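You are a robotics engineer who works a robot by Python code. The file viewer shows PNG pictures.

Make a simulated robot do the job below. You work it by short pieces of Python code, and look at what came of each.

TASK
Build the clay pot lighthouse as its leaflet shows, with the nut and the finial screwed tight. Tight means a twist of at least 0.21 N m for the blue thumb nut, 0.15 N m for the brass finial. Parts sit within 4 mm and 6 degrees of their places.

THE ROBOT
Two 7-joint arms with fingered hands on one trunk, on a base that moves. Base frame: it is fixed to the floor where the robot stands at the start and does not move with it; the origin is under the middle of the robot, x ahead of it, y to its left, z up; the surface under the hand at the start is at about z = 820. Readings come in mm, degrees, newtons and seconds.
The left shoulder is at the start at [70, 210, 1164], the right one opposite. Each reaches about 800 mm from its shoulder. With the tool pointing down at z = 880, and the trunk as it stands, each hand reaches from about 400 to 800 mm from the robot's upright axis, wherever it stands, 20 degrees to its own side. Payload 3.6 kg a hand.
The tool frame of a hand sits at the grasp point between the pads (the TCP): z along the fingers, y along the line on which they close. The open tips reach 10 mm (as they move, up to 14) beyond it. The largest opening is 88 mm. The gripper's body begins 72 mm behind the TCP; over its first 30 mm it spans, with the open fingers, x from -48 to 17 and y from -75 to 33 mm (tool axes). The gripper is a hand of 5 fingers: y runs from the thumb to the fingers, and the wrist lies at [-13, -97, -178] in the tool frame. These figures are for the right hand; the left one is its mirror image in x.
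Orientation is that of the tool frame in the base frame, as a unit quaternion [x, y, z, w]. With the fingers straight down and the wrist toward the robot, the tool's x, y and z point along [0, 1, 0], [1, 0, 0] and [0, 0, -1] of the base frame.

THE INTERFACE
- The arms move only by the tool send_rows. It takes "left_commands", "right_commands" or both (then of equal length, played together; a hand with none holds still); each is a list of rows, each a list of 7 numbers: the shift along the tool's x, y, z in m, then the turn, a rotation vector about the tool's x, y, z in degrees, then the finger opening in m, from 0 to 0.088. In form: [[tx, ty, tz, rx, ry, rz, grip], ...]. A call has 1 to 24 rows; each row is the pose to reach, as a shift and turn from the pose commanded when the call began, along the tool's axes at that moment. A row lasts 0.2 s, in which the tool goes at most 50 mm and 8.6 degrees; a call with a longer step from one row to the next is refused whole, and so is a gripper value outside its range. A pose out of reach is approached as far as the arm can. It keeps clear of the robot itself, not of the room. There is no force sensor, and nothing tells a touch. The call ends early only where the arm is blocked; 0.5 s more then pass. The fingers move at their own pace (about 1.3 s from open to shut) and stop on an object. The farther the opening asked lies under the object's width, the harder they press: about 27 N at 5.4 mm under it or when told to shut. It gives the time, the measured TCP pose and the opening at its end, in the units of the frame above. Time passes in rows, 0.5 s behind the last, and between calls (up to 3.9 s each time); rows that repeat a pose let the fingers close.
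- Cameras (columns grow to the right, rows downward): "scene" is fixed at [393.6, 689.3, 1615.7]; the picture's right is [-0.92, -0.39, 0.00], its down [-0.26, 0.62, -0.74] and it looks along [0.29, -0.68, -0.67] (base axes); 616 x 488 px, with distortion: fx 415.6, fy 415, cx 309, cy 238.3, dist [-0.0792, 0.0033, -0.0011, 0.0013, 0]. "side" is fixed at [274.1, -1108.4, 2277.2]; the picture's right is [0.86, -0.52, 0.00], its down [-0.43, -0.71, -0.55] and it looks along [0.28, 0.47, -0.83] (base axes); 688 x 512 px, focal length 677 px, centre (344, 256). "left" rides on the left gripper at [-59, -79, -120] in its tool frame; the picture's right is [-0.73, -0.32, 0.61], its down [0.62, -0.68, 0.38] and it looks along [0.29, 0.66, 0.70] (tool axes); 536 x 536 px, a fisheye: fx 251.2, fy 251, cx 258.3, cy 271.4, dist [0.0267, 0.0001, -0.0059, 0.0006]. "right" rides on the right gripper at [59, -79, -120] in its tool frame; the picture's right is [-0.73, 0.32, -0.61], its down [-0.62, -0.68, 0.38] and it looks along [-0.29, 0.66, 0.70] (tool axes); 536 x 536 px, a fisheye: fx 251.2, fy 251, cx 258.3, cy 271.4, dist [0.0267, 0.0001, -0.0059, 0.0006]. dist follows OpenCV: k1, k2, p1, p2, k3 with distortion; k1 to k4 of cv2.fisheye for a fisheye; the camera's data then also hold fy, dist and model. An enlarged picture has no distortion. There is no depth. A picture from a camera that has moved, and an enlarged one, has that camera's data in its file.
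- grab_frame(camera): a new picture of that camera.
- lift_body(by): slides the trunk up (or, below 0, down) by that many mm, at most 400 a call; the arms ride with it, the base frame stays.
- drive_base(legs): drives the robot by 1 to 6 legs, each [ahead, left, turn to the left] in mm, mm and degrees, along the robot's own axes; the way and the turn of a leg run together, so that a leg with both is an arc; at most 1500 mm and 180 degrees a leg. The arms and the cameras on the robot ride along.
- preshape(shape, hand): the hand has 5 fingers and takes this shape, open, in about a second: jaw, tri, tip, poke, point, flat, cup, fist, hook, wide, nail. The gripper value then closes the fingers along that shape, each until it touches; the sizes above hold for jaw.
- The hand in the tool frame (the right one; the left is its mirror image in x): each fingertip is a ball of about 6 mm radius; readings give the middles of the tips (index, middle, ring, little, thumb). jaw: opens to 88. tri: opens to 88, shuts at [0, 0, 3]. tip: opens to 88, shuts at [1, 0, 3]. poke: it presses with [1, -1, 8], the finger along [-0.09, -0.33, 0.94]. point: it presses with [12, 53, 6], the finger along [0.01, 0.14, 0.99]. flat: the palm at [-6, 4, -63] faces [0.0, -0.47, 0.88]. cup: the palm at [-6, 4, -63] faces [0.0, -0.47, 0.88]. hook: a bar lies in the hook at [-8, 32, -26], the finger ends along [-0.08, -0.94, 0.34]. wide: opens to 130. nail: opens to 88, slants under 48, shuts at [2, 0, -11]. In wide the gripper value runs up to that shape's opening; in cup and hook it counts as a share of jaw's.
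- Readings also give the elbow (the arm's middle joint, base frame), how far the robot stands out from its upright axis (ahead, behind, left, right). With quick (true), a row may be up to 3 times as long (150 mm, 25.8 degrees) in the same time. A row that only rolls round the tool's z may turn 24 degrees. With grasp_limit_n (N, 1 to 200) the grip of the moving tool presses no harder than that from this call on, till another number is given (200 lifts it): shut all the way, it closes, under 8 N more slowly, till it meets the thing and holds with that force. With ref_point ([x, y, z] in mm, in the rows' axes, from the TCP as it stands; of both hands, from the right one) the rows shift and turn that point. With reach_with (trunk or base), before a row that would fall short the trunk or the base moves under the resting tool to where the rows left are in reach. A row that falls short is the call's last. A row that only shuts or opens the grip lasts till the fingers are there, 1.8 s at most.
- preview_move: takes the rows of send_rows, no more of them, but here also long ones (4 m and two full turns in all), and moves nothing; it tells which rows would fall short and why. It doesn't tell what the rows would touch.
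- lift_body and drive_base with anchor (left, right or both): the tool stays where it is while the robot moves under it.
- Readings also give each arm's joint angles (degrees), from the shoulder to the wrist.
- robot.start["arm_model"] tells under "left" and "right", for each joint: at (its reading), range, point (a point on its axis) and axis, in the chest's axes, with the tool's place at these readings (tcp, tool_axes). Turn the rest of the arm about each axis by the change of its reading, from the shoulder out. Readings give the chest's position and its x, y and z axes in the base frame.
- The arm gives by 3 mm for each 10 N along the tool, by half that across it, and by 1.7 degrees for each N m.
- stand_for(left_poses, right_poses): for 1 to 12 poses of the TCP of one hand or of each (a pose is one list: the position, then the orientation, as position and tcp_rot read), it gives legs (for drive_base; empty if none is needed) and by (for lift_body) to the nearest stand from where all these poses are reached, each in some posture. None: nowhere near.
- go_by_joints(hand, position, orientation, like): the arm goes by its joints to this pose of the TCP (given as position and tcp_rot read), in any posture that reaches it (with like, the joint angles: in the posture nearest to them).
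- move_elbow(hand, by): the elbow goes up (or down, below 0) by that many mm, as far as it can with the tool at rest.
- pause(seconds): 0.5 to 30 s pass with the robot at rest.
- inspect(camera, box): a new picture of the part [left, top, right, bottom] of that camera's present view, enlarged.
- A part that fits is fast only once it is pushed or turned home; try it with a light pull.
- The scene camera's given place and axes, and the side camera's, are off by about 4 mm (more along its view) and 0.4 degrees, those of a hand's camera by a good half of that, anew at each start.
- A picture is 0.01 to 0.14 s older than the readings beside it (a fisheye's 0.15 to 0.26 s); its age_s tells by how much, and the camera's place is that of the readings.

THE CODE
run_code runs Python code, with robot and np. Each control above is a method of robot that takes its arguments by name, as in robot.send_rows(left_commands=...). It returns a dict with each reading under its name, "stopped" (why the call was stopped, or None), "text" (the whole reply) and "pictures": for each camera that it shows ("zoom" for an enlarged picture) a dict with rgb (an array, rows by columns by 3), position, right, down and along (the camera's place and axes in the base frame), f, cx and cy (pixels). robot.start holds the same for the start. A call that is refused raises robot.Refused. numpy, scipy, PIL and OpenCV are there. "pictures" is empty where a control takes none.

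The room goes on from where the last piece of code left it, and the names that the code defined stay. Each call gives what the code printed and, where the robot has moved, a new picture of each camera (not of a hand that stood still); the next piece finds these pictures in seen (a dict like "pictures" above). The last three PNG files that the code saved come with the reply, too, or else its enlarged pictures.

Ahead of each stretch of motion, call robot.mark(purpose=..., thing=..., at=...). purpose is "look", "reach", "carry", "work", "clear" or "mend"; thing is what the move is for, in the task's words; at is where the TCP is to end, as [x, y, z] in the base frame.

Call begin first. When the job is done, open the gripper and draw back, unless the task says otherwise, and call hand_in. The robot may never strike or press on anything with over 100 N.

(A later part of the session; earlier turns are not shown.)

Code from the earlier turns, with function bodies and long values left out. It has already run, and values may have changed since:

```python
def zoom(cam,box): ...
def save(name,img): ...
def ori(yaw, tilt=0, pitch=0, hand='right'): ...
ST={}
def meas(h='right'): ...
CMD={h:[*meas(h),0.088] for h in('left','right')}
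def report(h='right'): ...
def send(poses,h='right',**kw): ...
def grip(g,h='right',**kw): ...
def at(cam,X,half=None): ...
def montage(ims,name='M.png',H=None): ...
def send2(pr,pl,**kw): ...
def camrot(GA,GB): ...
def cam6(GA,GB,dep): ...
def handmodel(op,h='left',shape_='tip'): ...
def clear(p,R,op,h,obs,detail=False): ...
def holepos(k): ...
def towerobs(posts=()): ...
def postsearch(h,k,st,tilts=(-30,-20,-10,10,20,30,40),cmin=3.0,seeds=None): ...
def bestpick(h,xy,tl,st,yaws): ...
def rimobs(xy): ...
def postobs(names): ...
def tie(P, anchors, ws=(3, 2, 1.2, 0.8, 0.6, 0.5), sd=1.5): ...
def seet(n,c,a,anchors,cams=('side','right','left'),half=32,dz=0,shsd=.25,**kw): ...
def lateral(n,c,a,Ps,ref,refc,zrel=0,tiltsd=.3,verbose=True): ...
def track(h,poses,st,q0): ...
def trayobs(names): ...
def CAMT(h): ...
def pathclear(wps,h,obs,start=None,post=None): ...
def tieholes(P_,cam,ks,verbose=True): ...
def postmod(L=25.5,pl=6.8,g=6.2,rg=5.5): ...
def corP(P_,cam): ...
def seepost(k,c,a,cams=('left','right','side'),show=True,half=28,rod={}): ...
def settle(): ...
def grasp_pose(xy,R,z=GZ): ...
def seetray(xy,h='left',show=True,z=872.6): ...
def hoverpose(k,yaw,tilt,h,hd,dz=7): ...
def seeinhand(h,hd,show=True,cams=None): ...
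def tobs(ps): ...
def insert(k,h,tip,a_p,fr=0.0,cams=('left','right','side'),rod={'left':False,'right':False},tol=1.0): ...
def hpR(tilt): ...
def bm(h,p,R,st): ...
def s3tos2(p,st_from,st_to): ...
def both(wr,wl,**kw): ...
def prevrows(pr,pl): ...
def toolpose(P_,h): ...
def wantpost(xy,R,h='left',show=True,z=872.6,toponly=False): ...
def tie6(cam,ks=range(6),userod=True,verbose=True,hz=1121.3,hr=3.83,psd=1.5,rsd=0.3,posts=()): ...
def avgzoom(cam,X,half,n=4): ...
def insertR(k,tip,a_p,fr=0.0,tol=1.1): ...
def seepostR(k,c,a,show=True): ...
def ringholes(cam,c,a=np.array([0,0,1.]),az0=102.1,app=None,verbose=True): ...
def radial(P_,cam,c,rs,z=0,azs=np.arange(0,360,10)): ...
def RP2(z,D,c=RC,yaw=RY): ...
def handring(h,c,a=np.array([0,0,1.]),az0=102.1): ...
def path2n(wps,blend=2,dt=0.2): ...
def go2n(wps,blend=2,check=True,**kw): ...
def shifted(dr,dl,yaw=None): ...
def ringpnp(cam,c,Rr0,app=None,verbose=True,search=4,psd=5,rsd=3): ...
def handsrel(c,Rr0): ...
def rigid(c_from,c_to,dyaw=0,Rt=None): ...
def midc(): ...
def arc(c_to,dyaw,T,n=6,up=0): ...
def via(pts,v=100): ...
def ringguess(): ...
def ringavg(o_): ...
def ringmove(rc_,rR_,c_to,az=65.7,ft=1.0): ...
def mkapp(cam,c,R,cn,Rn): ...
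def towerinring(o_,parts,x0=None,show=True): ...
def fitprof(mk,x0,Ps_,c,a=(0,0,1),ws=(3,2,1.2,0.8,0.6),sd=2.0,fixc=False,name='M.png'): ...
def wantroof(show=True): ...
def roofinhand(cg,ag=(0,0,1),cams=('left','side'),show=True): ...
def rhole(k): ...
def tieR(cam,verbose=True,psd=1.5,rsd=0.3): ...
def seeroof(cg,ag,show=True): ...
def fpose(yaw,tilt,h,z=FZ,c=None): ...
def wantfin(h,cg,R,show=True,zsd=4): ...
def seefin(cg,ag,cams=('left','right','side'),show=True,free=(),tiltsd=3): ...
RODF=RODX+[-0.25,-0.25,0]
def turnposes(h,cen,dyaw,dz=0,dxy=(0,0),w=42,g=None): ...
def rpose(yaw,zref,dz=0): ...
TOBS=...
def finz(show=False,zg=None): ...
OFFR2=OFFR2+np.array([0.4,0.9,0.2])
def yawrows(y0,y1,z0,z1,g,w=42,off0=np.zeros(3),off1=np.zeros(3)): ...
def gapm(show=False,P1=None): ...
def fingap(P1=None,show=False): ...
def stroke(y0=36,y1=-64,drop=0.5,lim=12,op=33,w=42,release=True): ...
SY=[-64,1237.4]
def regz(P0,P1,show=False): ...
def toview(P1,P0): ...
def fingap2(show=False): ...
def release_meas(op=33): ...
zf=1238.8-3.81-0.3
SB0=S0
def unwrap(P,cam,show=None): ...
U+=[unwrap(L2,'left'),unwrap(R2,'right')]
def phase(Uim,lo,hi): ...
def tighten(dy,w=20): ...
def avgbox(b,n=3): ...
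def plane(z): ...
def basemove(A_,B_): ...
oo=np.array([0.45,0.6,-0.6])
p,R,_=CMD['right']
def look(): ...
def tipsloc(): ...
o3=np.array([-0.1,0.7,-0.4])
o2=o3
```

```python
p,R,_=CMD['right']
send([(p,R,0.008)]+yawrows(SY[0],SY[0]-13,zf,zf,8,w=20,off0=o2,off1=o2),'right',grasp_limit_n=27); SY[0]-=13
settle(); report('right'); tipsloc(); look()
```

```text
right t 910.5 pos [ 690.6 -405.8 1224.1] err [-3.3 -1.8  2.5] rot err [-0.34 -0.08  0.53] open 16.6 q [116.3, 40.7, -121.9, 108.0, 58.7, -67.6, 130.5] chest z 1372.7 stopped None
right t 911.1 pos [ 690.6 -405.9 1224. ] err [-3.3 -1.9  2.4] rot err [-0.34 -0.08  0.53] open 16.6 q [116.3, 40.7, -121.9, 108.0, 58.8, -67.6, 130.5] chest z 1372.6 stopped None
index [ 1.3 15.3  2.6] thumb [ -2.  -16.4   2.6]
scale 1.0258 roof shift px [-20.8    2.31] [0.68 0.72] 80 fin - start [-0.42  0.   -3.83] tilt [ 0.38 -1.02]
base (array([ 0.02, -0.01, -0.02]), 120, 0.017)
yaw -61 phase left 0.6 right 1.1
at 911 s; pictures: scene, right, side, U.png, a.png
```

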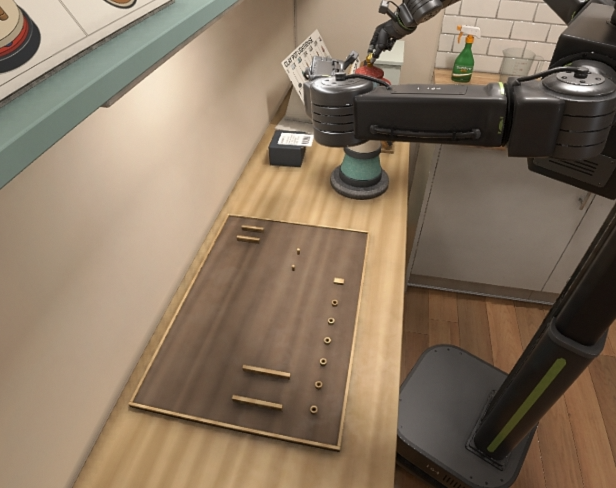

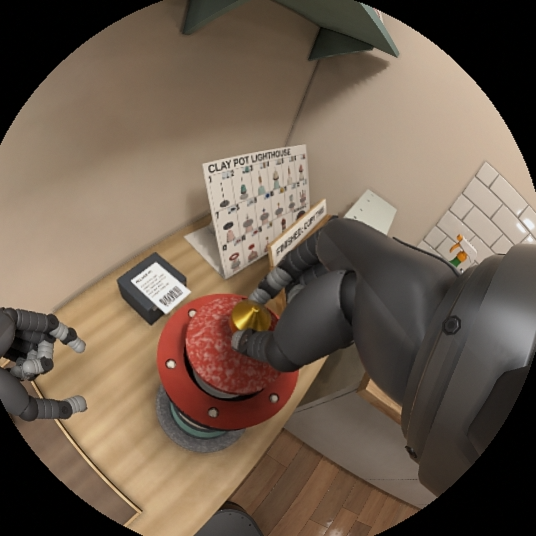

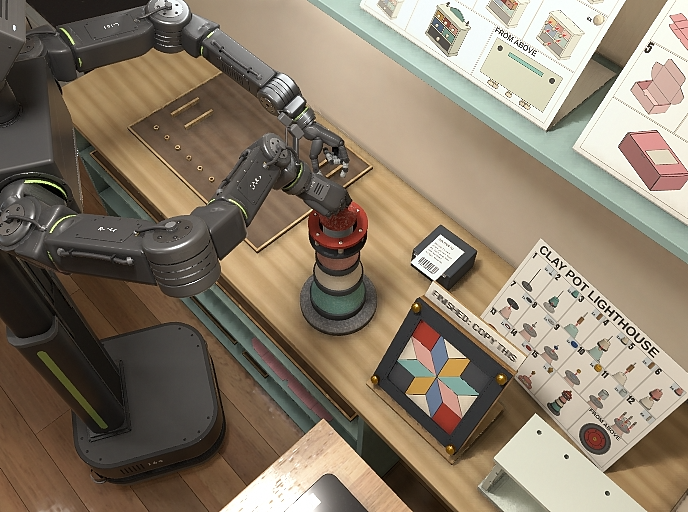

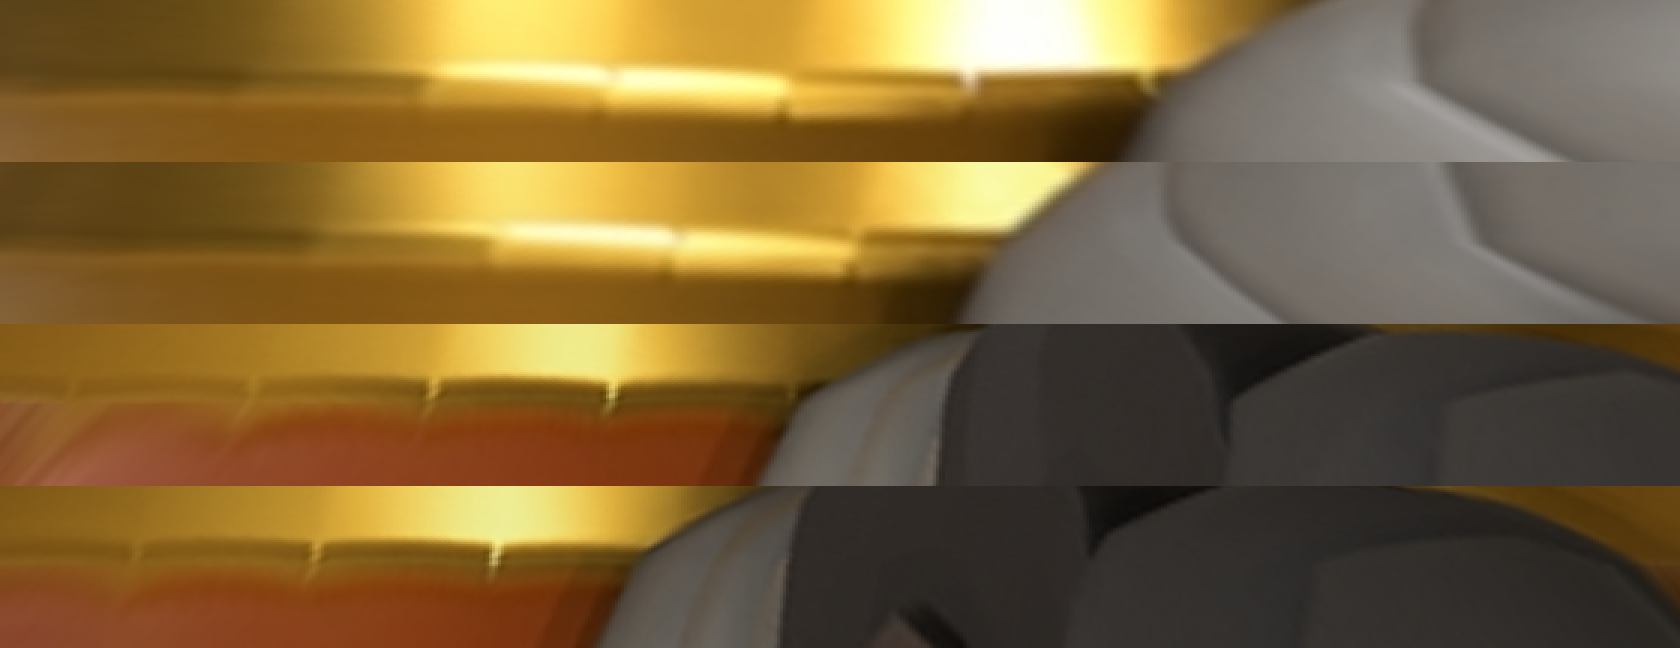

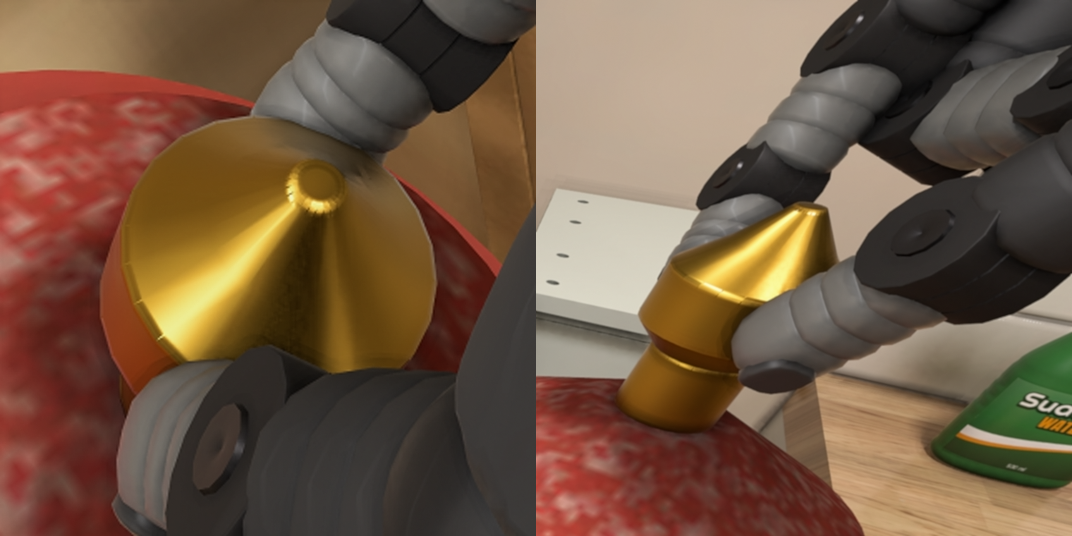

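```python
BOX=[[200,145,305,235],[112,245,192,320],[170,0,300,70],[270,440,370,530],[10,430,150,520]]
GA=[avgbox(b) for b in BOX]
robot.mark(purpose='clear',thing='brass finial',at=[float(v) for v in CMD['right'][0]])
grip(36,'right')
GB=[dict(a,rgb=avgbox(b)['rgb']) for a,b in zip(GA,BOX)]
print(camrot(GA,GB))
print(cam6(GA,GB,[plane(960),plane(860),600,plane(0),plane(825)]))
look()
montage([g['rgb'] for g in GA],'G.png')
```

```text
right t 912.7 pos [ 690.3 -405.9 1224.3] err [-3.6 -1.9  2.7] rot err [-0.23 -0.14  0.07] open 36.0 q [116.3, 40.5, -121.9, 107.9, 58.9, -68.0, 130.9] chest z 1372.6 stopped None
80 [-9.41 -2.94] f 1163
80 [-7.33  1.08] f 1374
4 [-9.04 -3.86] f 591
25 [-0.24 -7.14] f 533
38 [-1.55  4.42] f 332
(array([ 0.01681479, -0.01556797, -0.49484834]), np.float64(0.002926066400600802))
(array([-0.002,  0.036, -0.509]), array([-0.28, -0.04,  0.31]), np.float64(0.0032))
scale 1.0347 roof shift px [-19.    1.9] [0.58 0.69] 80 fin - start [-0.31  0.   -3.74] tilt [ 0.68 -1.9 ]
base (array([ 0.02, -0.01, -0.03]), 120, 0.016)
yaw -61 phase left 2.1 right 1.5
at 913 s; pictures: scene, right, side, U.png, a.png, G.png
```

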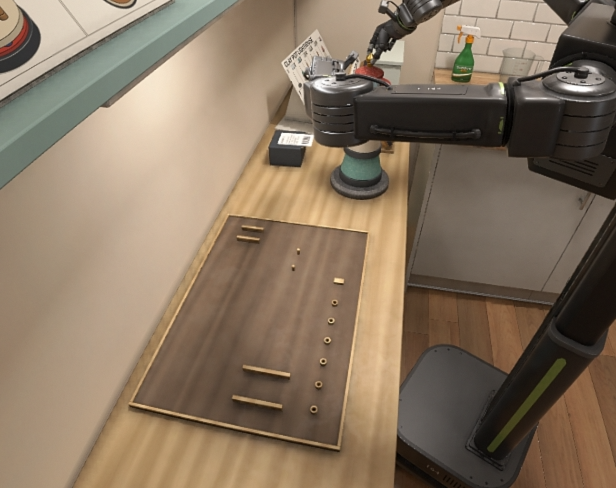

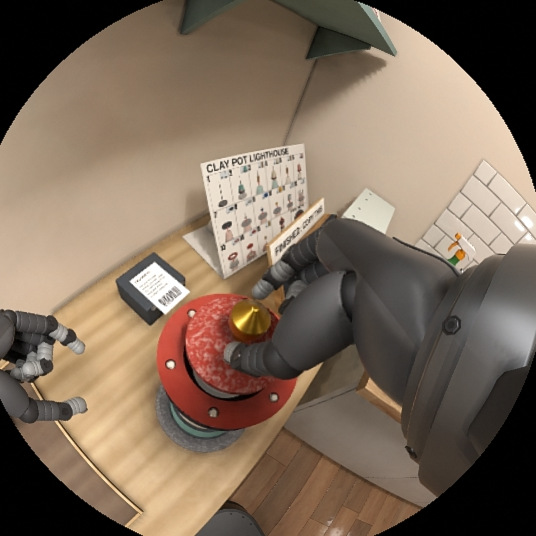

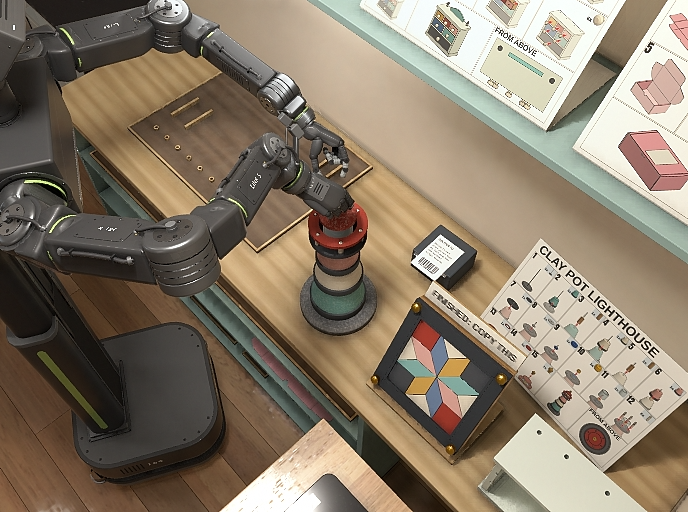

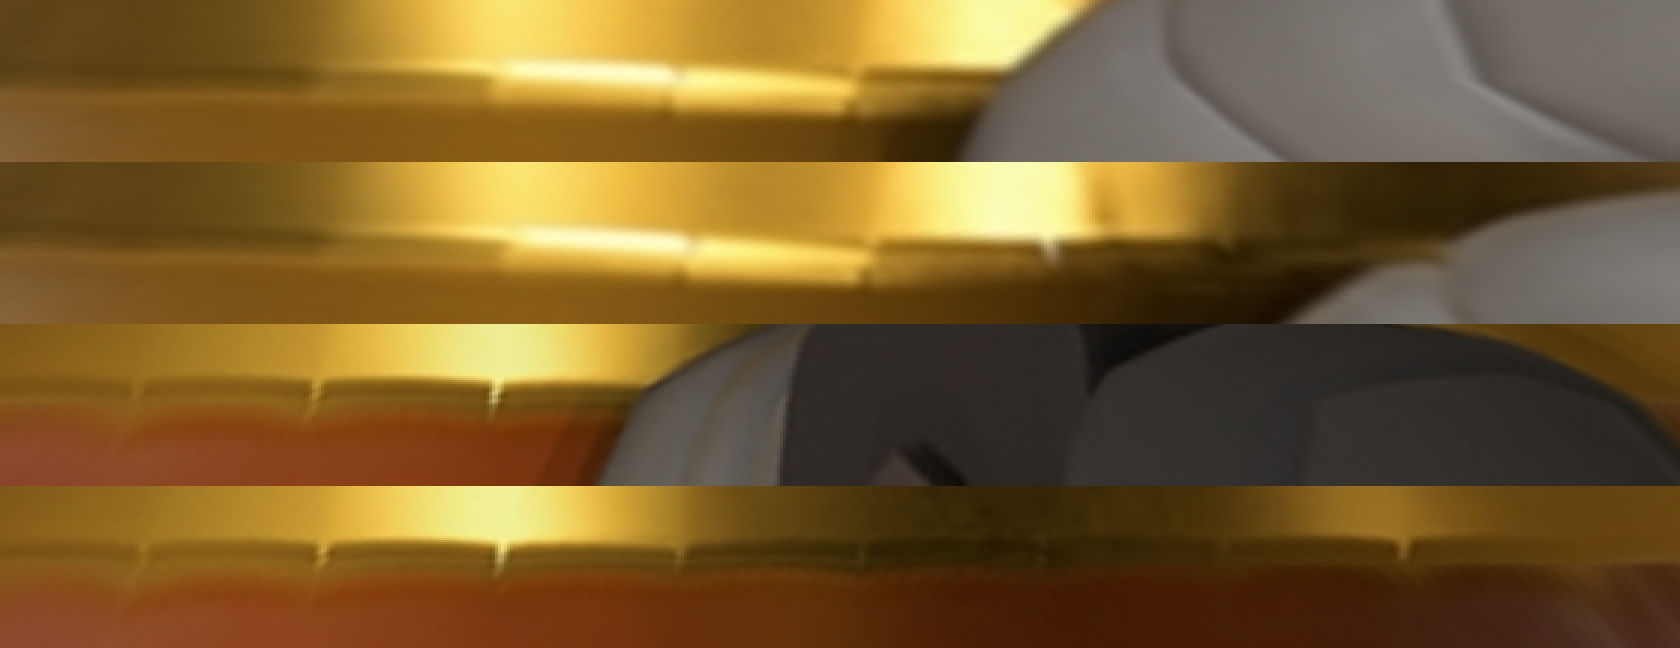

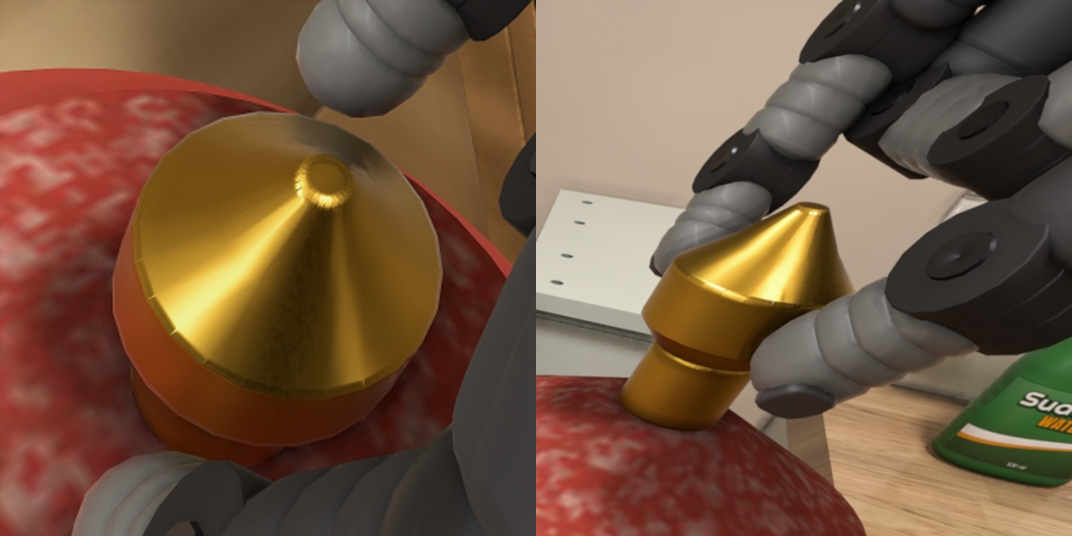

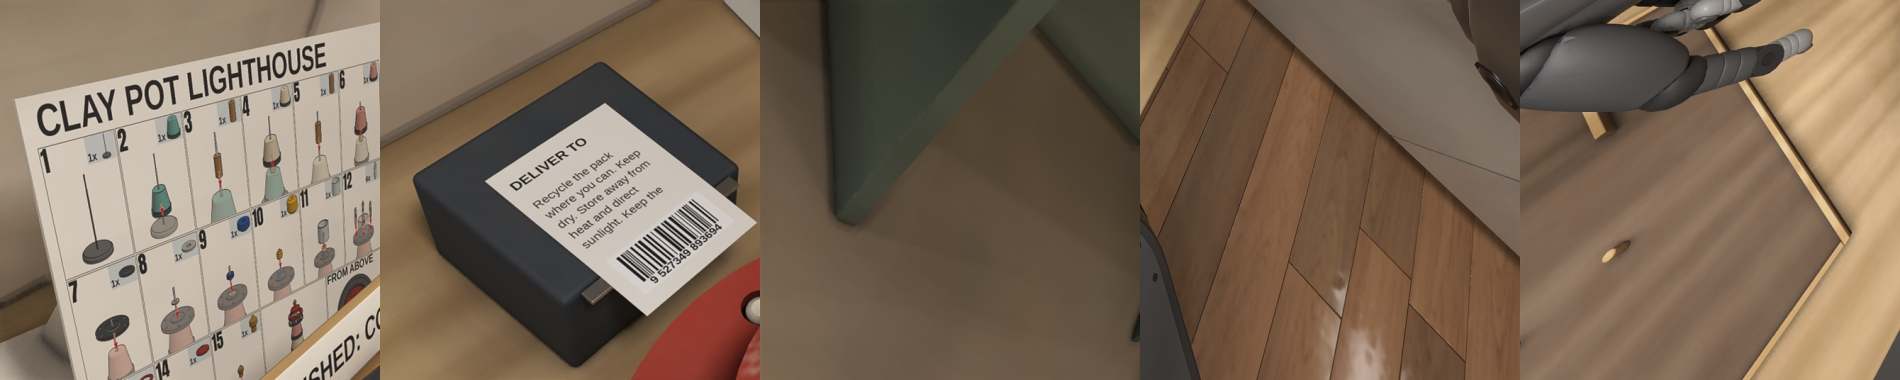

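```python
A=avgzoom('left',RODF+[0,0,1165],85,3); B=avgzoom('right',RODF+[0,0,1160],75,2)
montage([A['rgb'],B['rgb']],'a.png')
print(CMD['right'][0],CMD['left'][0],ST['right_elbow'],ST['left_elbow'],TOBS)
```

```text
[ 693.92214708 -404.03380331 1221.63063637] [ 752. -282. 1145.] [349.8, -536.0, 1468.1] [580.9, 130.7, 1331.8] [(np.float64(691.85), np.float64(-405.6), 62, 1111, 1155.3), (np.float64(691.85), np.float64(-405.6), 39, 1155, 1187.2), (np.float64(691.85), np.float64(-405.6), 24, 1187, 1195), (np.float64(691.85), np.float64(-405.6), 12.3, 1195, 1230.2), (np.float64(691.85), np.float64(-405.6), 6, 1230, 1241)]
at 913 s; pictures: a.png
```

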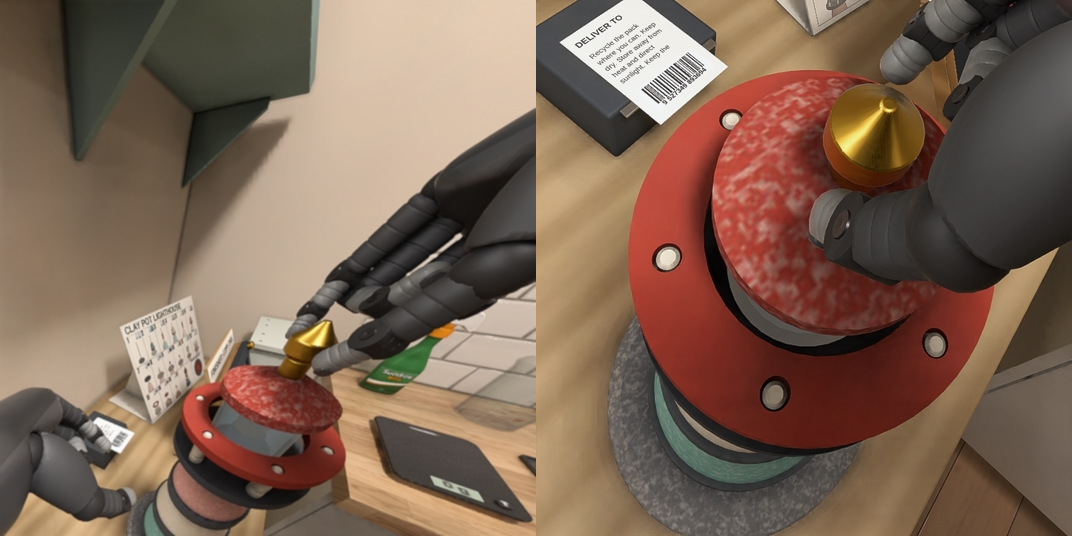

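```python
pr0,Rr0,_=CMD['right']; pl0,Rl0,_=CMD['left']
wr=[(pr0+[0,0,42],Rr0,44,80),(np.array([585,-385,1280.]),ori(-42,30),60,130)]
wl=[(np.array([700,-175,1150.]),Rl0,60,90)]
pr,pl=both(wr,wl)
TO=[(691.85,-405.6,62,1111,1155.3),(691.85,-405.6,39,1155,1195),(691.85,-405.6,24,1187,1202),(691.85,-405.6,12.3,1202,1227),(691.85,-405.6,6,1227,1237)]
print([round(float(clear(p-OFFR2,R,g*1000,'right',TO)),1) for p,R,g in pr])
print([round(float(clear(p,R,g*1000,'left',TO)),1) for p,R,g in pl])
t_=prevrows(pr,pl); print(t_)
if t_.startswith('every'):
    robot.mark(purpose='clear',thing='clay pot lighthouse',at=[585.,-385.,1280.])
    send2(pr,pl); settle()
    A=avgzoom('side',RODF+[0,0,1030],230,3); B=avgzoom('scene',RODF+[0,0,1030],230,3); C=avgzoom('left',RODF+[0,0,1100],150,2)
    montage([A['rgb'],B['rgb'],C['rgb']],'a.png')
```

```text
[5.8, 11.1, 20.5, 26.0, 31.5, 44.4, 62.1, 76.8, 82.1]
[72.8, 80.4, 90.3, 101.2, 112.8, 125.0, 137.7, 147.3, 150.8]
every row is in reach
left fingertips at the last pose, as now bent (base frame): [[718.0, -188.0, 1148.0], [706.0, -146.0, 1176.0], [709.0, -131.0, 1173.0], [713.0, -121.0, 1170.0], [673.0, -167.0, 1148.0]]
right fingertips at the last pose, as now bent (base frame): [[601.0, -401.0, 1279.0], [562.0, -404.0, 1313.0], [549.0, -413.0, 1312.0], [540.0, -422.0, 1314.0], [564.0, -369.0, 1280.0]]
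right t 915.2 pos [ 582.4 -385.5 1281.9] err [-2.6 -0.5  1.9] rot err [-0.22 -0.27 -0.32] open 59.5 q [127.8, 65.1, -119.5, 133.8, 60.5, -62.9, 115.3] chest z 1372.5 stopped None
left t 915.2 pos [ 696.5 -175.5 1150.1] err [-3.5 -0.5  0.1] rot err [-0.03 -0.22 -0.23] open 59.9 q [80.6, 47.0, -95.0, 105.0, 65.4, -29.0, 73.0] chest z 1372.5 stopped None
at 916 s; pictures: scene, right, left, side, a.png
```

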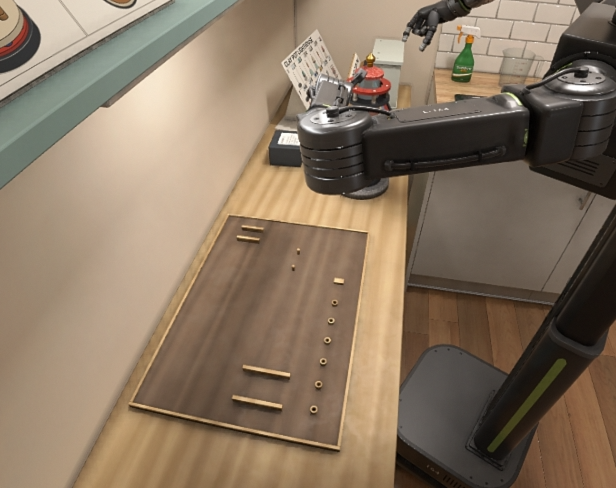

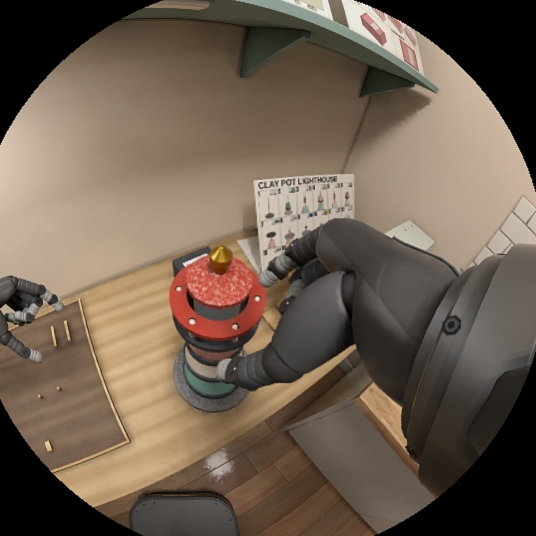

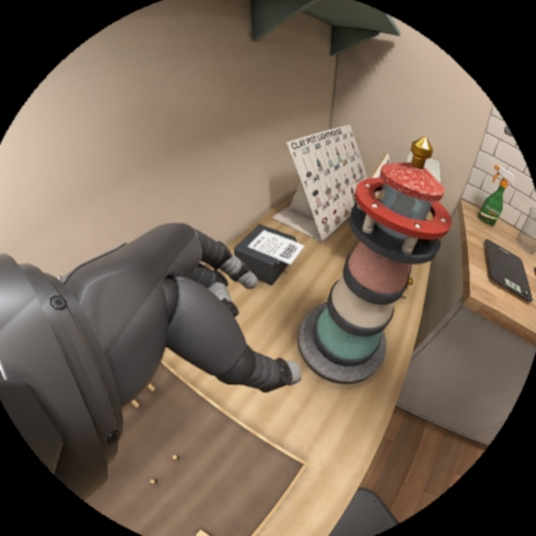

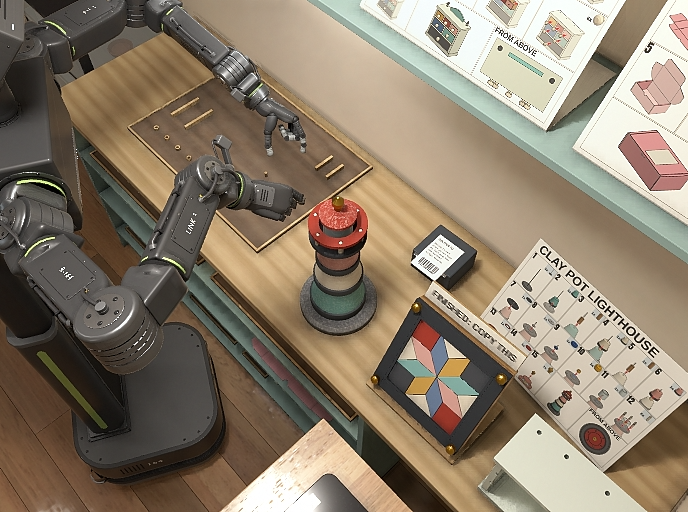

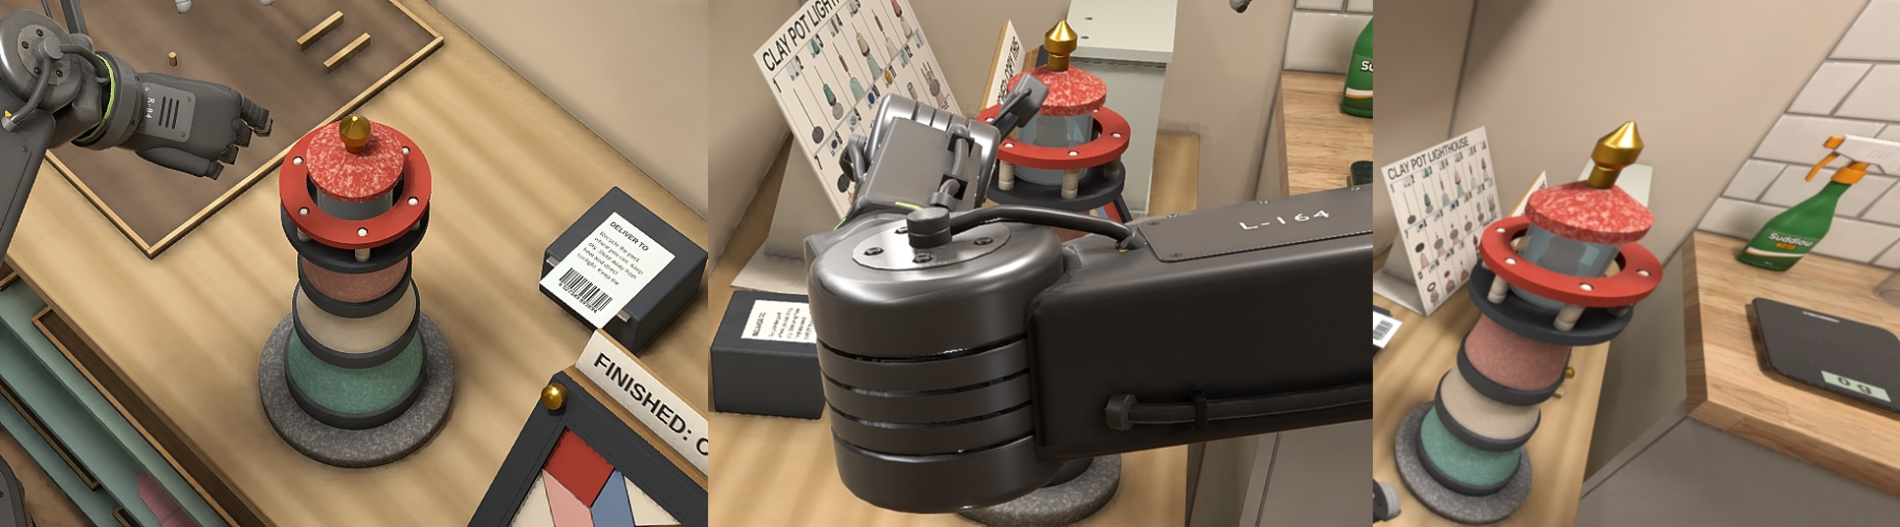

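```python
Z1=zoom('side',[500,360,630,470]); Z2=avgzoom('scene',RODF+[0,0,1170],75,4); Z3=avgzoom('right',RODF+[0,0,1160],80,3); Z4=avgzoom('side',RODF+[0,0,1165],75,4)
try:
    rc,ra=seeroof(np.array([RODF[0],RODF[1],1201.2]),np.array([0,0,1.]),show=False)
    fc,fa=seefin(np.array([RODF[0],RODF[1],1235.0]),np.array([0,0,1.]),show=False)
    print('foot - roof top',(fc-33.5*fa-rc).round(2))
except Exception as e: print('err',e)
montage([Z1['rgb'],Z4['rgb']],'a.png'); montage([Z2['rgb'],Z3['rgb']],'b.png')
```

```text
left x [-0.04  0.17  1.38 -0.   -0.09  0.03] [(0, 0.01), (1, 0.02), (2, 0.01), (5, 0.01)]
  right x [ 1.18  0.37 -1.12 -0.03 -0.07 -0.04] [(0, 0.03), (1, 0.06), (2, 0.02), (3, 0.01)]
  side x [ 0.47  0.57 -0.65  0.01  0.01 -0.02] [(2, 0.06), (4, 0.06)]
fit [ 691.93 -406.   1201.16] axis tilt [ 0.08 -0.11] inl [('none', 140, 157), ('none', 105, 127), ('none', 111, 137)]
roof top - rod axis [ 8.00000e-02 -4.00000e-01  1.20116e+03] bottom [ 4.00000e-02 -3.40000e-01  1.17356e+03]
  left x [-0.05  0.17  1.37 -0.01 -0.09  0.03] [(0, 0.01), (1, 0.02), (2, 0.01), (5, 0.01)]
  right x [ 1.19  0.37 -1.11 -0.03 -0.07 -0.04] [(0, 0.03), (1, 0.06), (2, 0.02), (3, 0.01)]
  side x [ 0.49  0.6  -0.7   0.01  0.01 -0.02] [(2, 0.06), (4, 0.06)]
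fit [ 692.07 -405.9  1234.65] axis tilt [ 0.04 -0.49] inl [('none', 126, 153), ('none', 130, 166), ('none', 140, 158)]
finial ref - rod [-3.00000e-02 -2.20000e-01  1.23465e+03] bottom [-5.00000e-02  6.00000e-02  1.20115e+03]
foot - roof top [ 0.11  0.38 -0.01]
at 916 s; pictures: a.png, b.png
```

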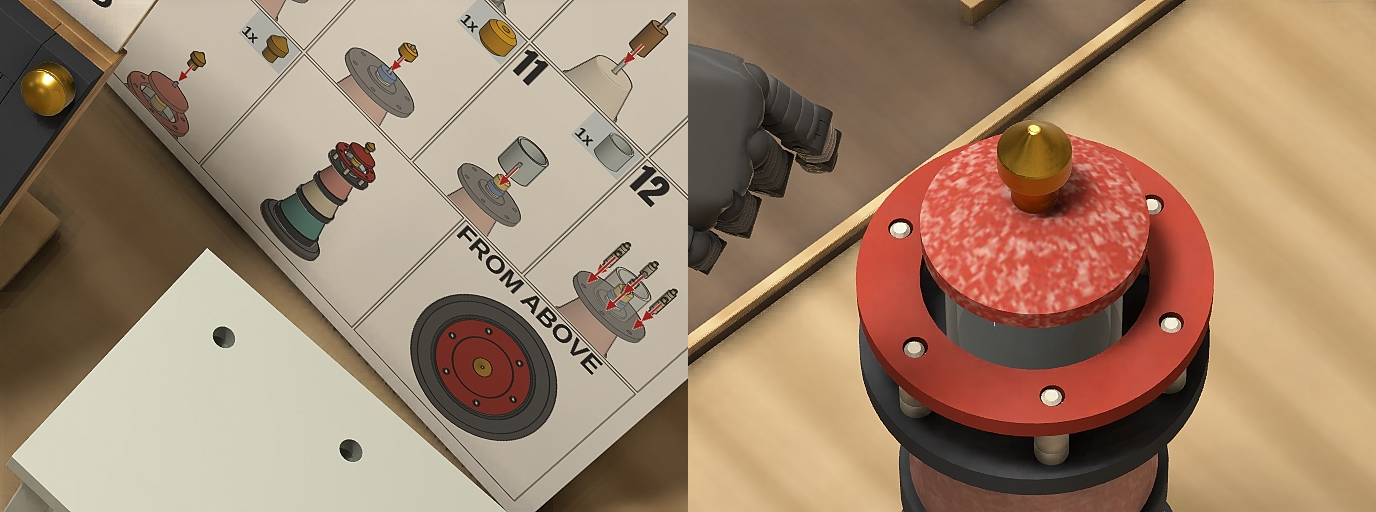

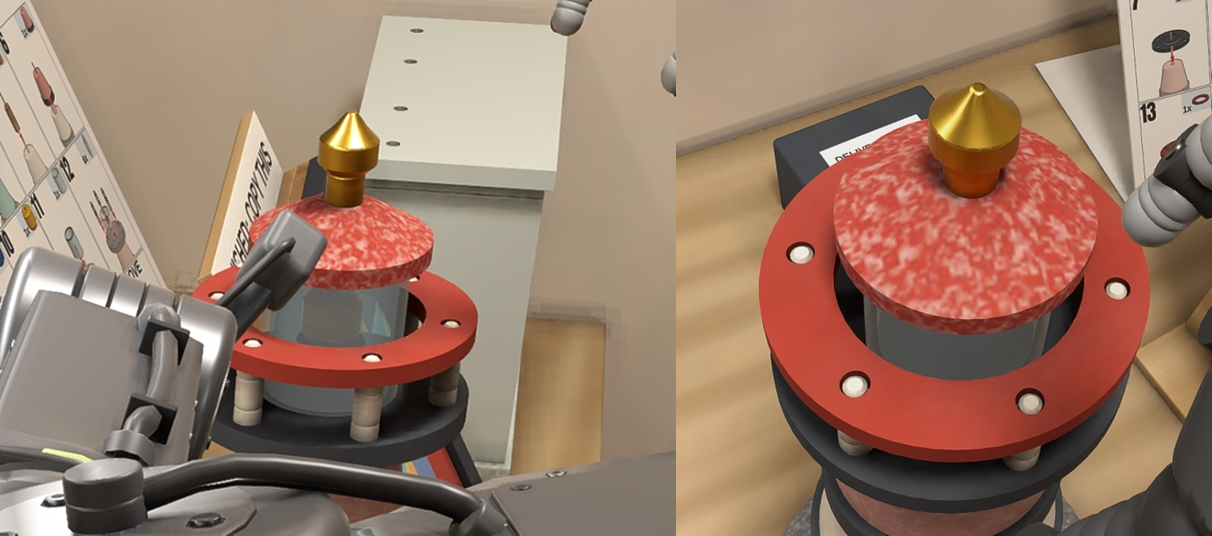

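Request:
hand_in()

```text
Handed in.
```

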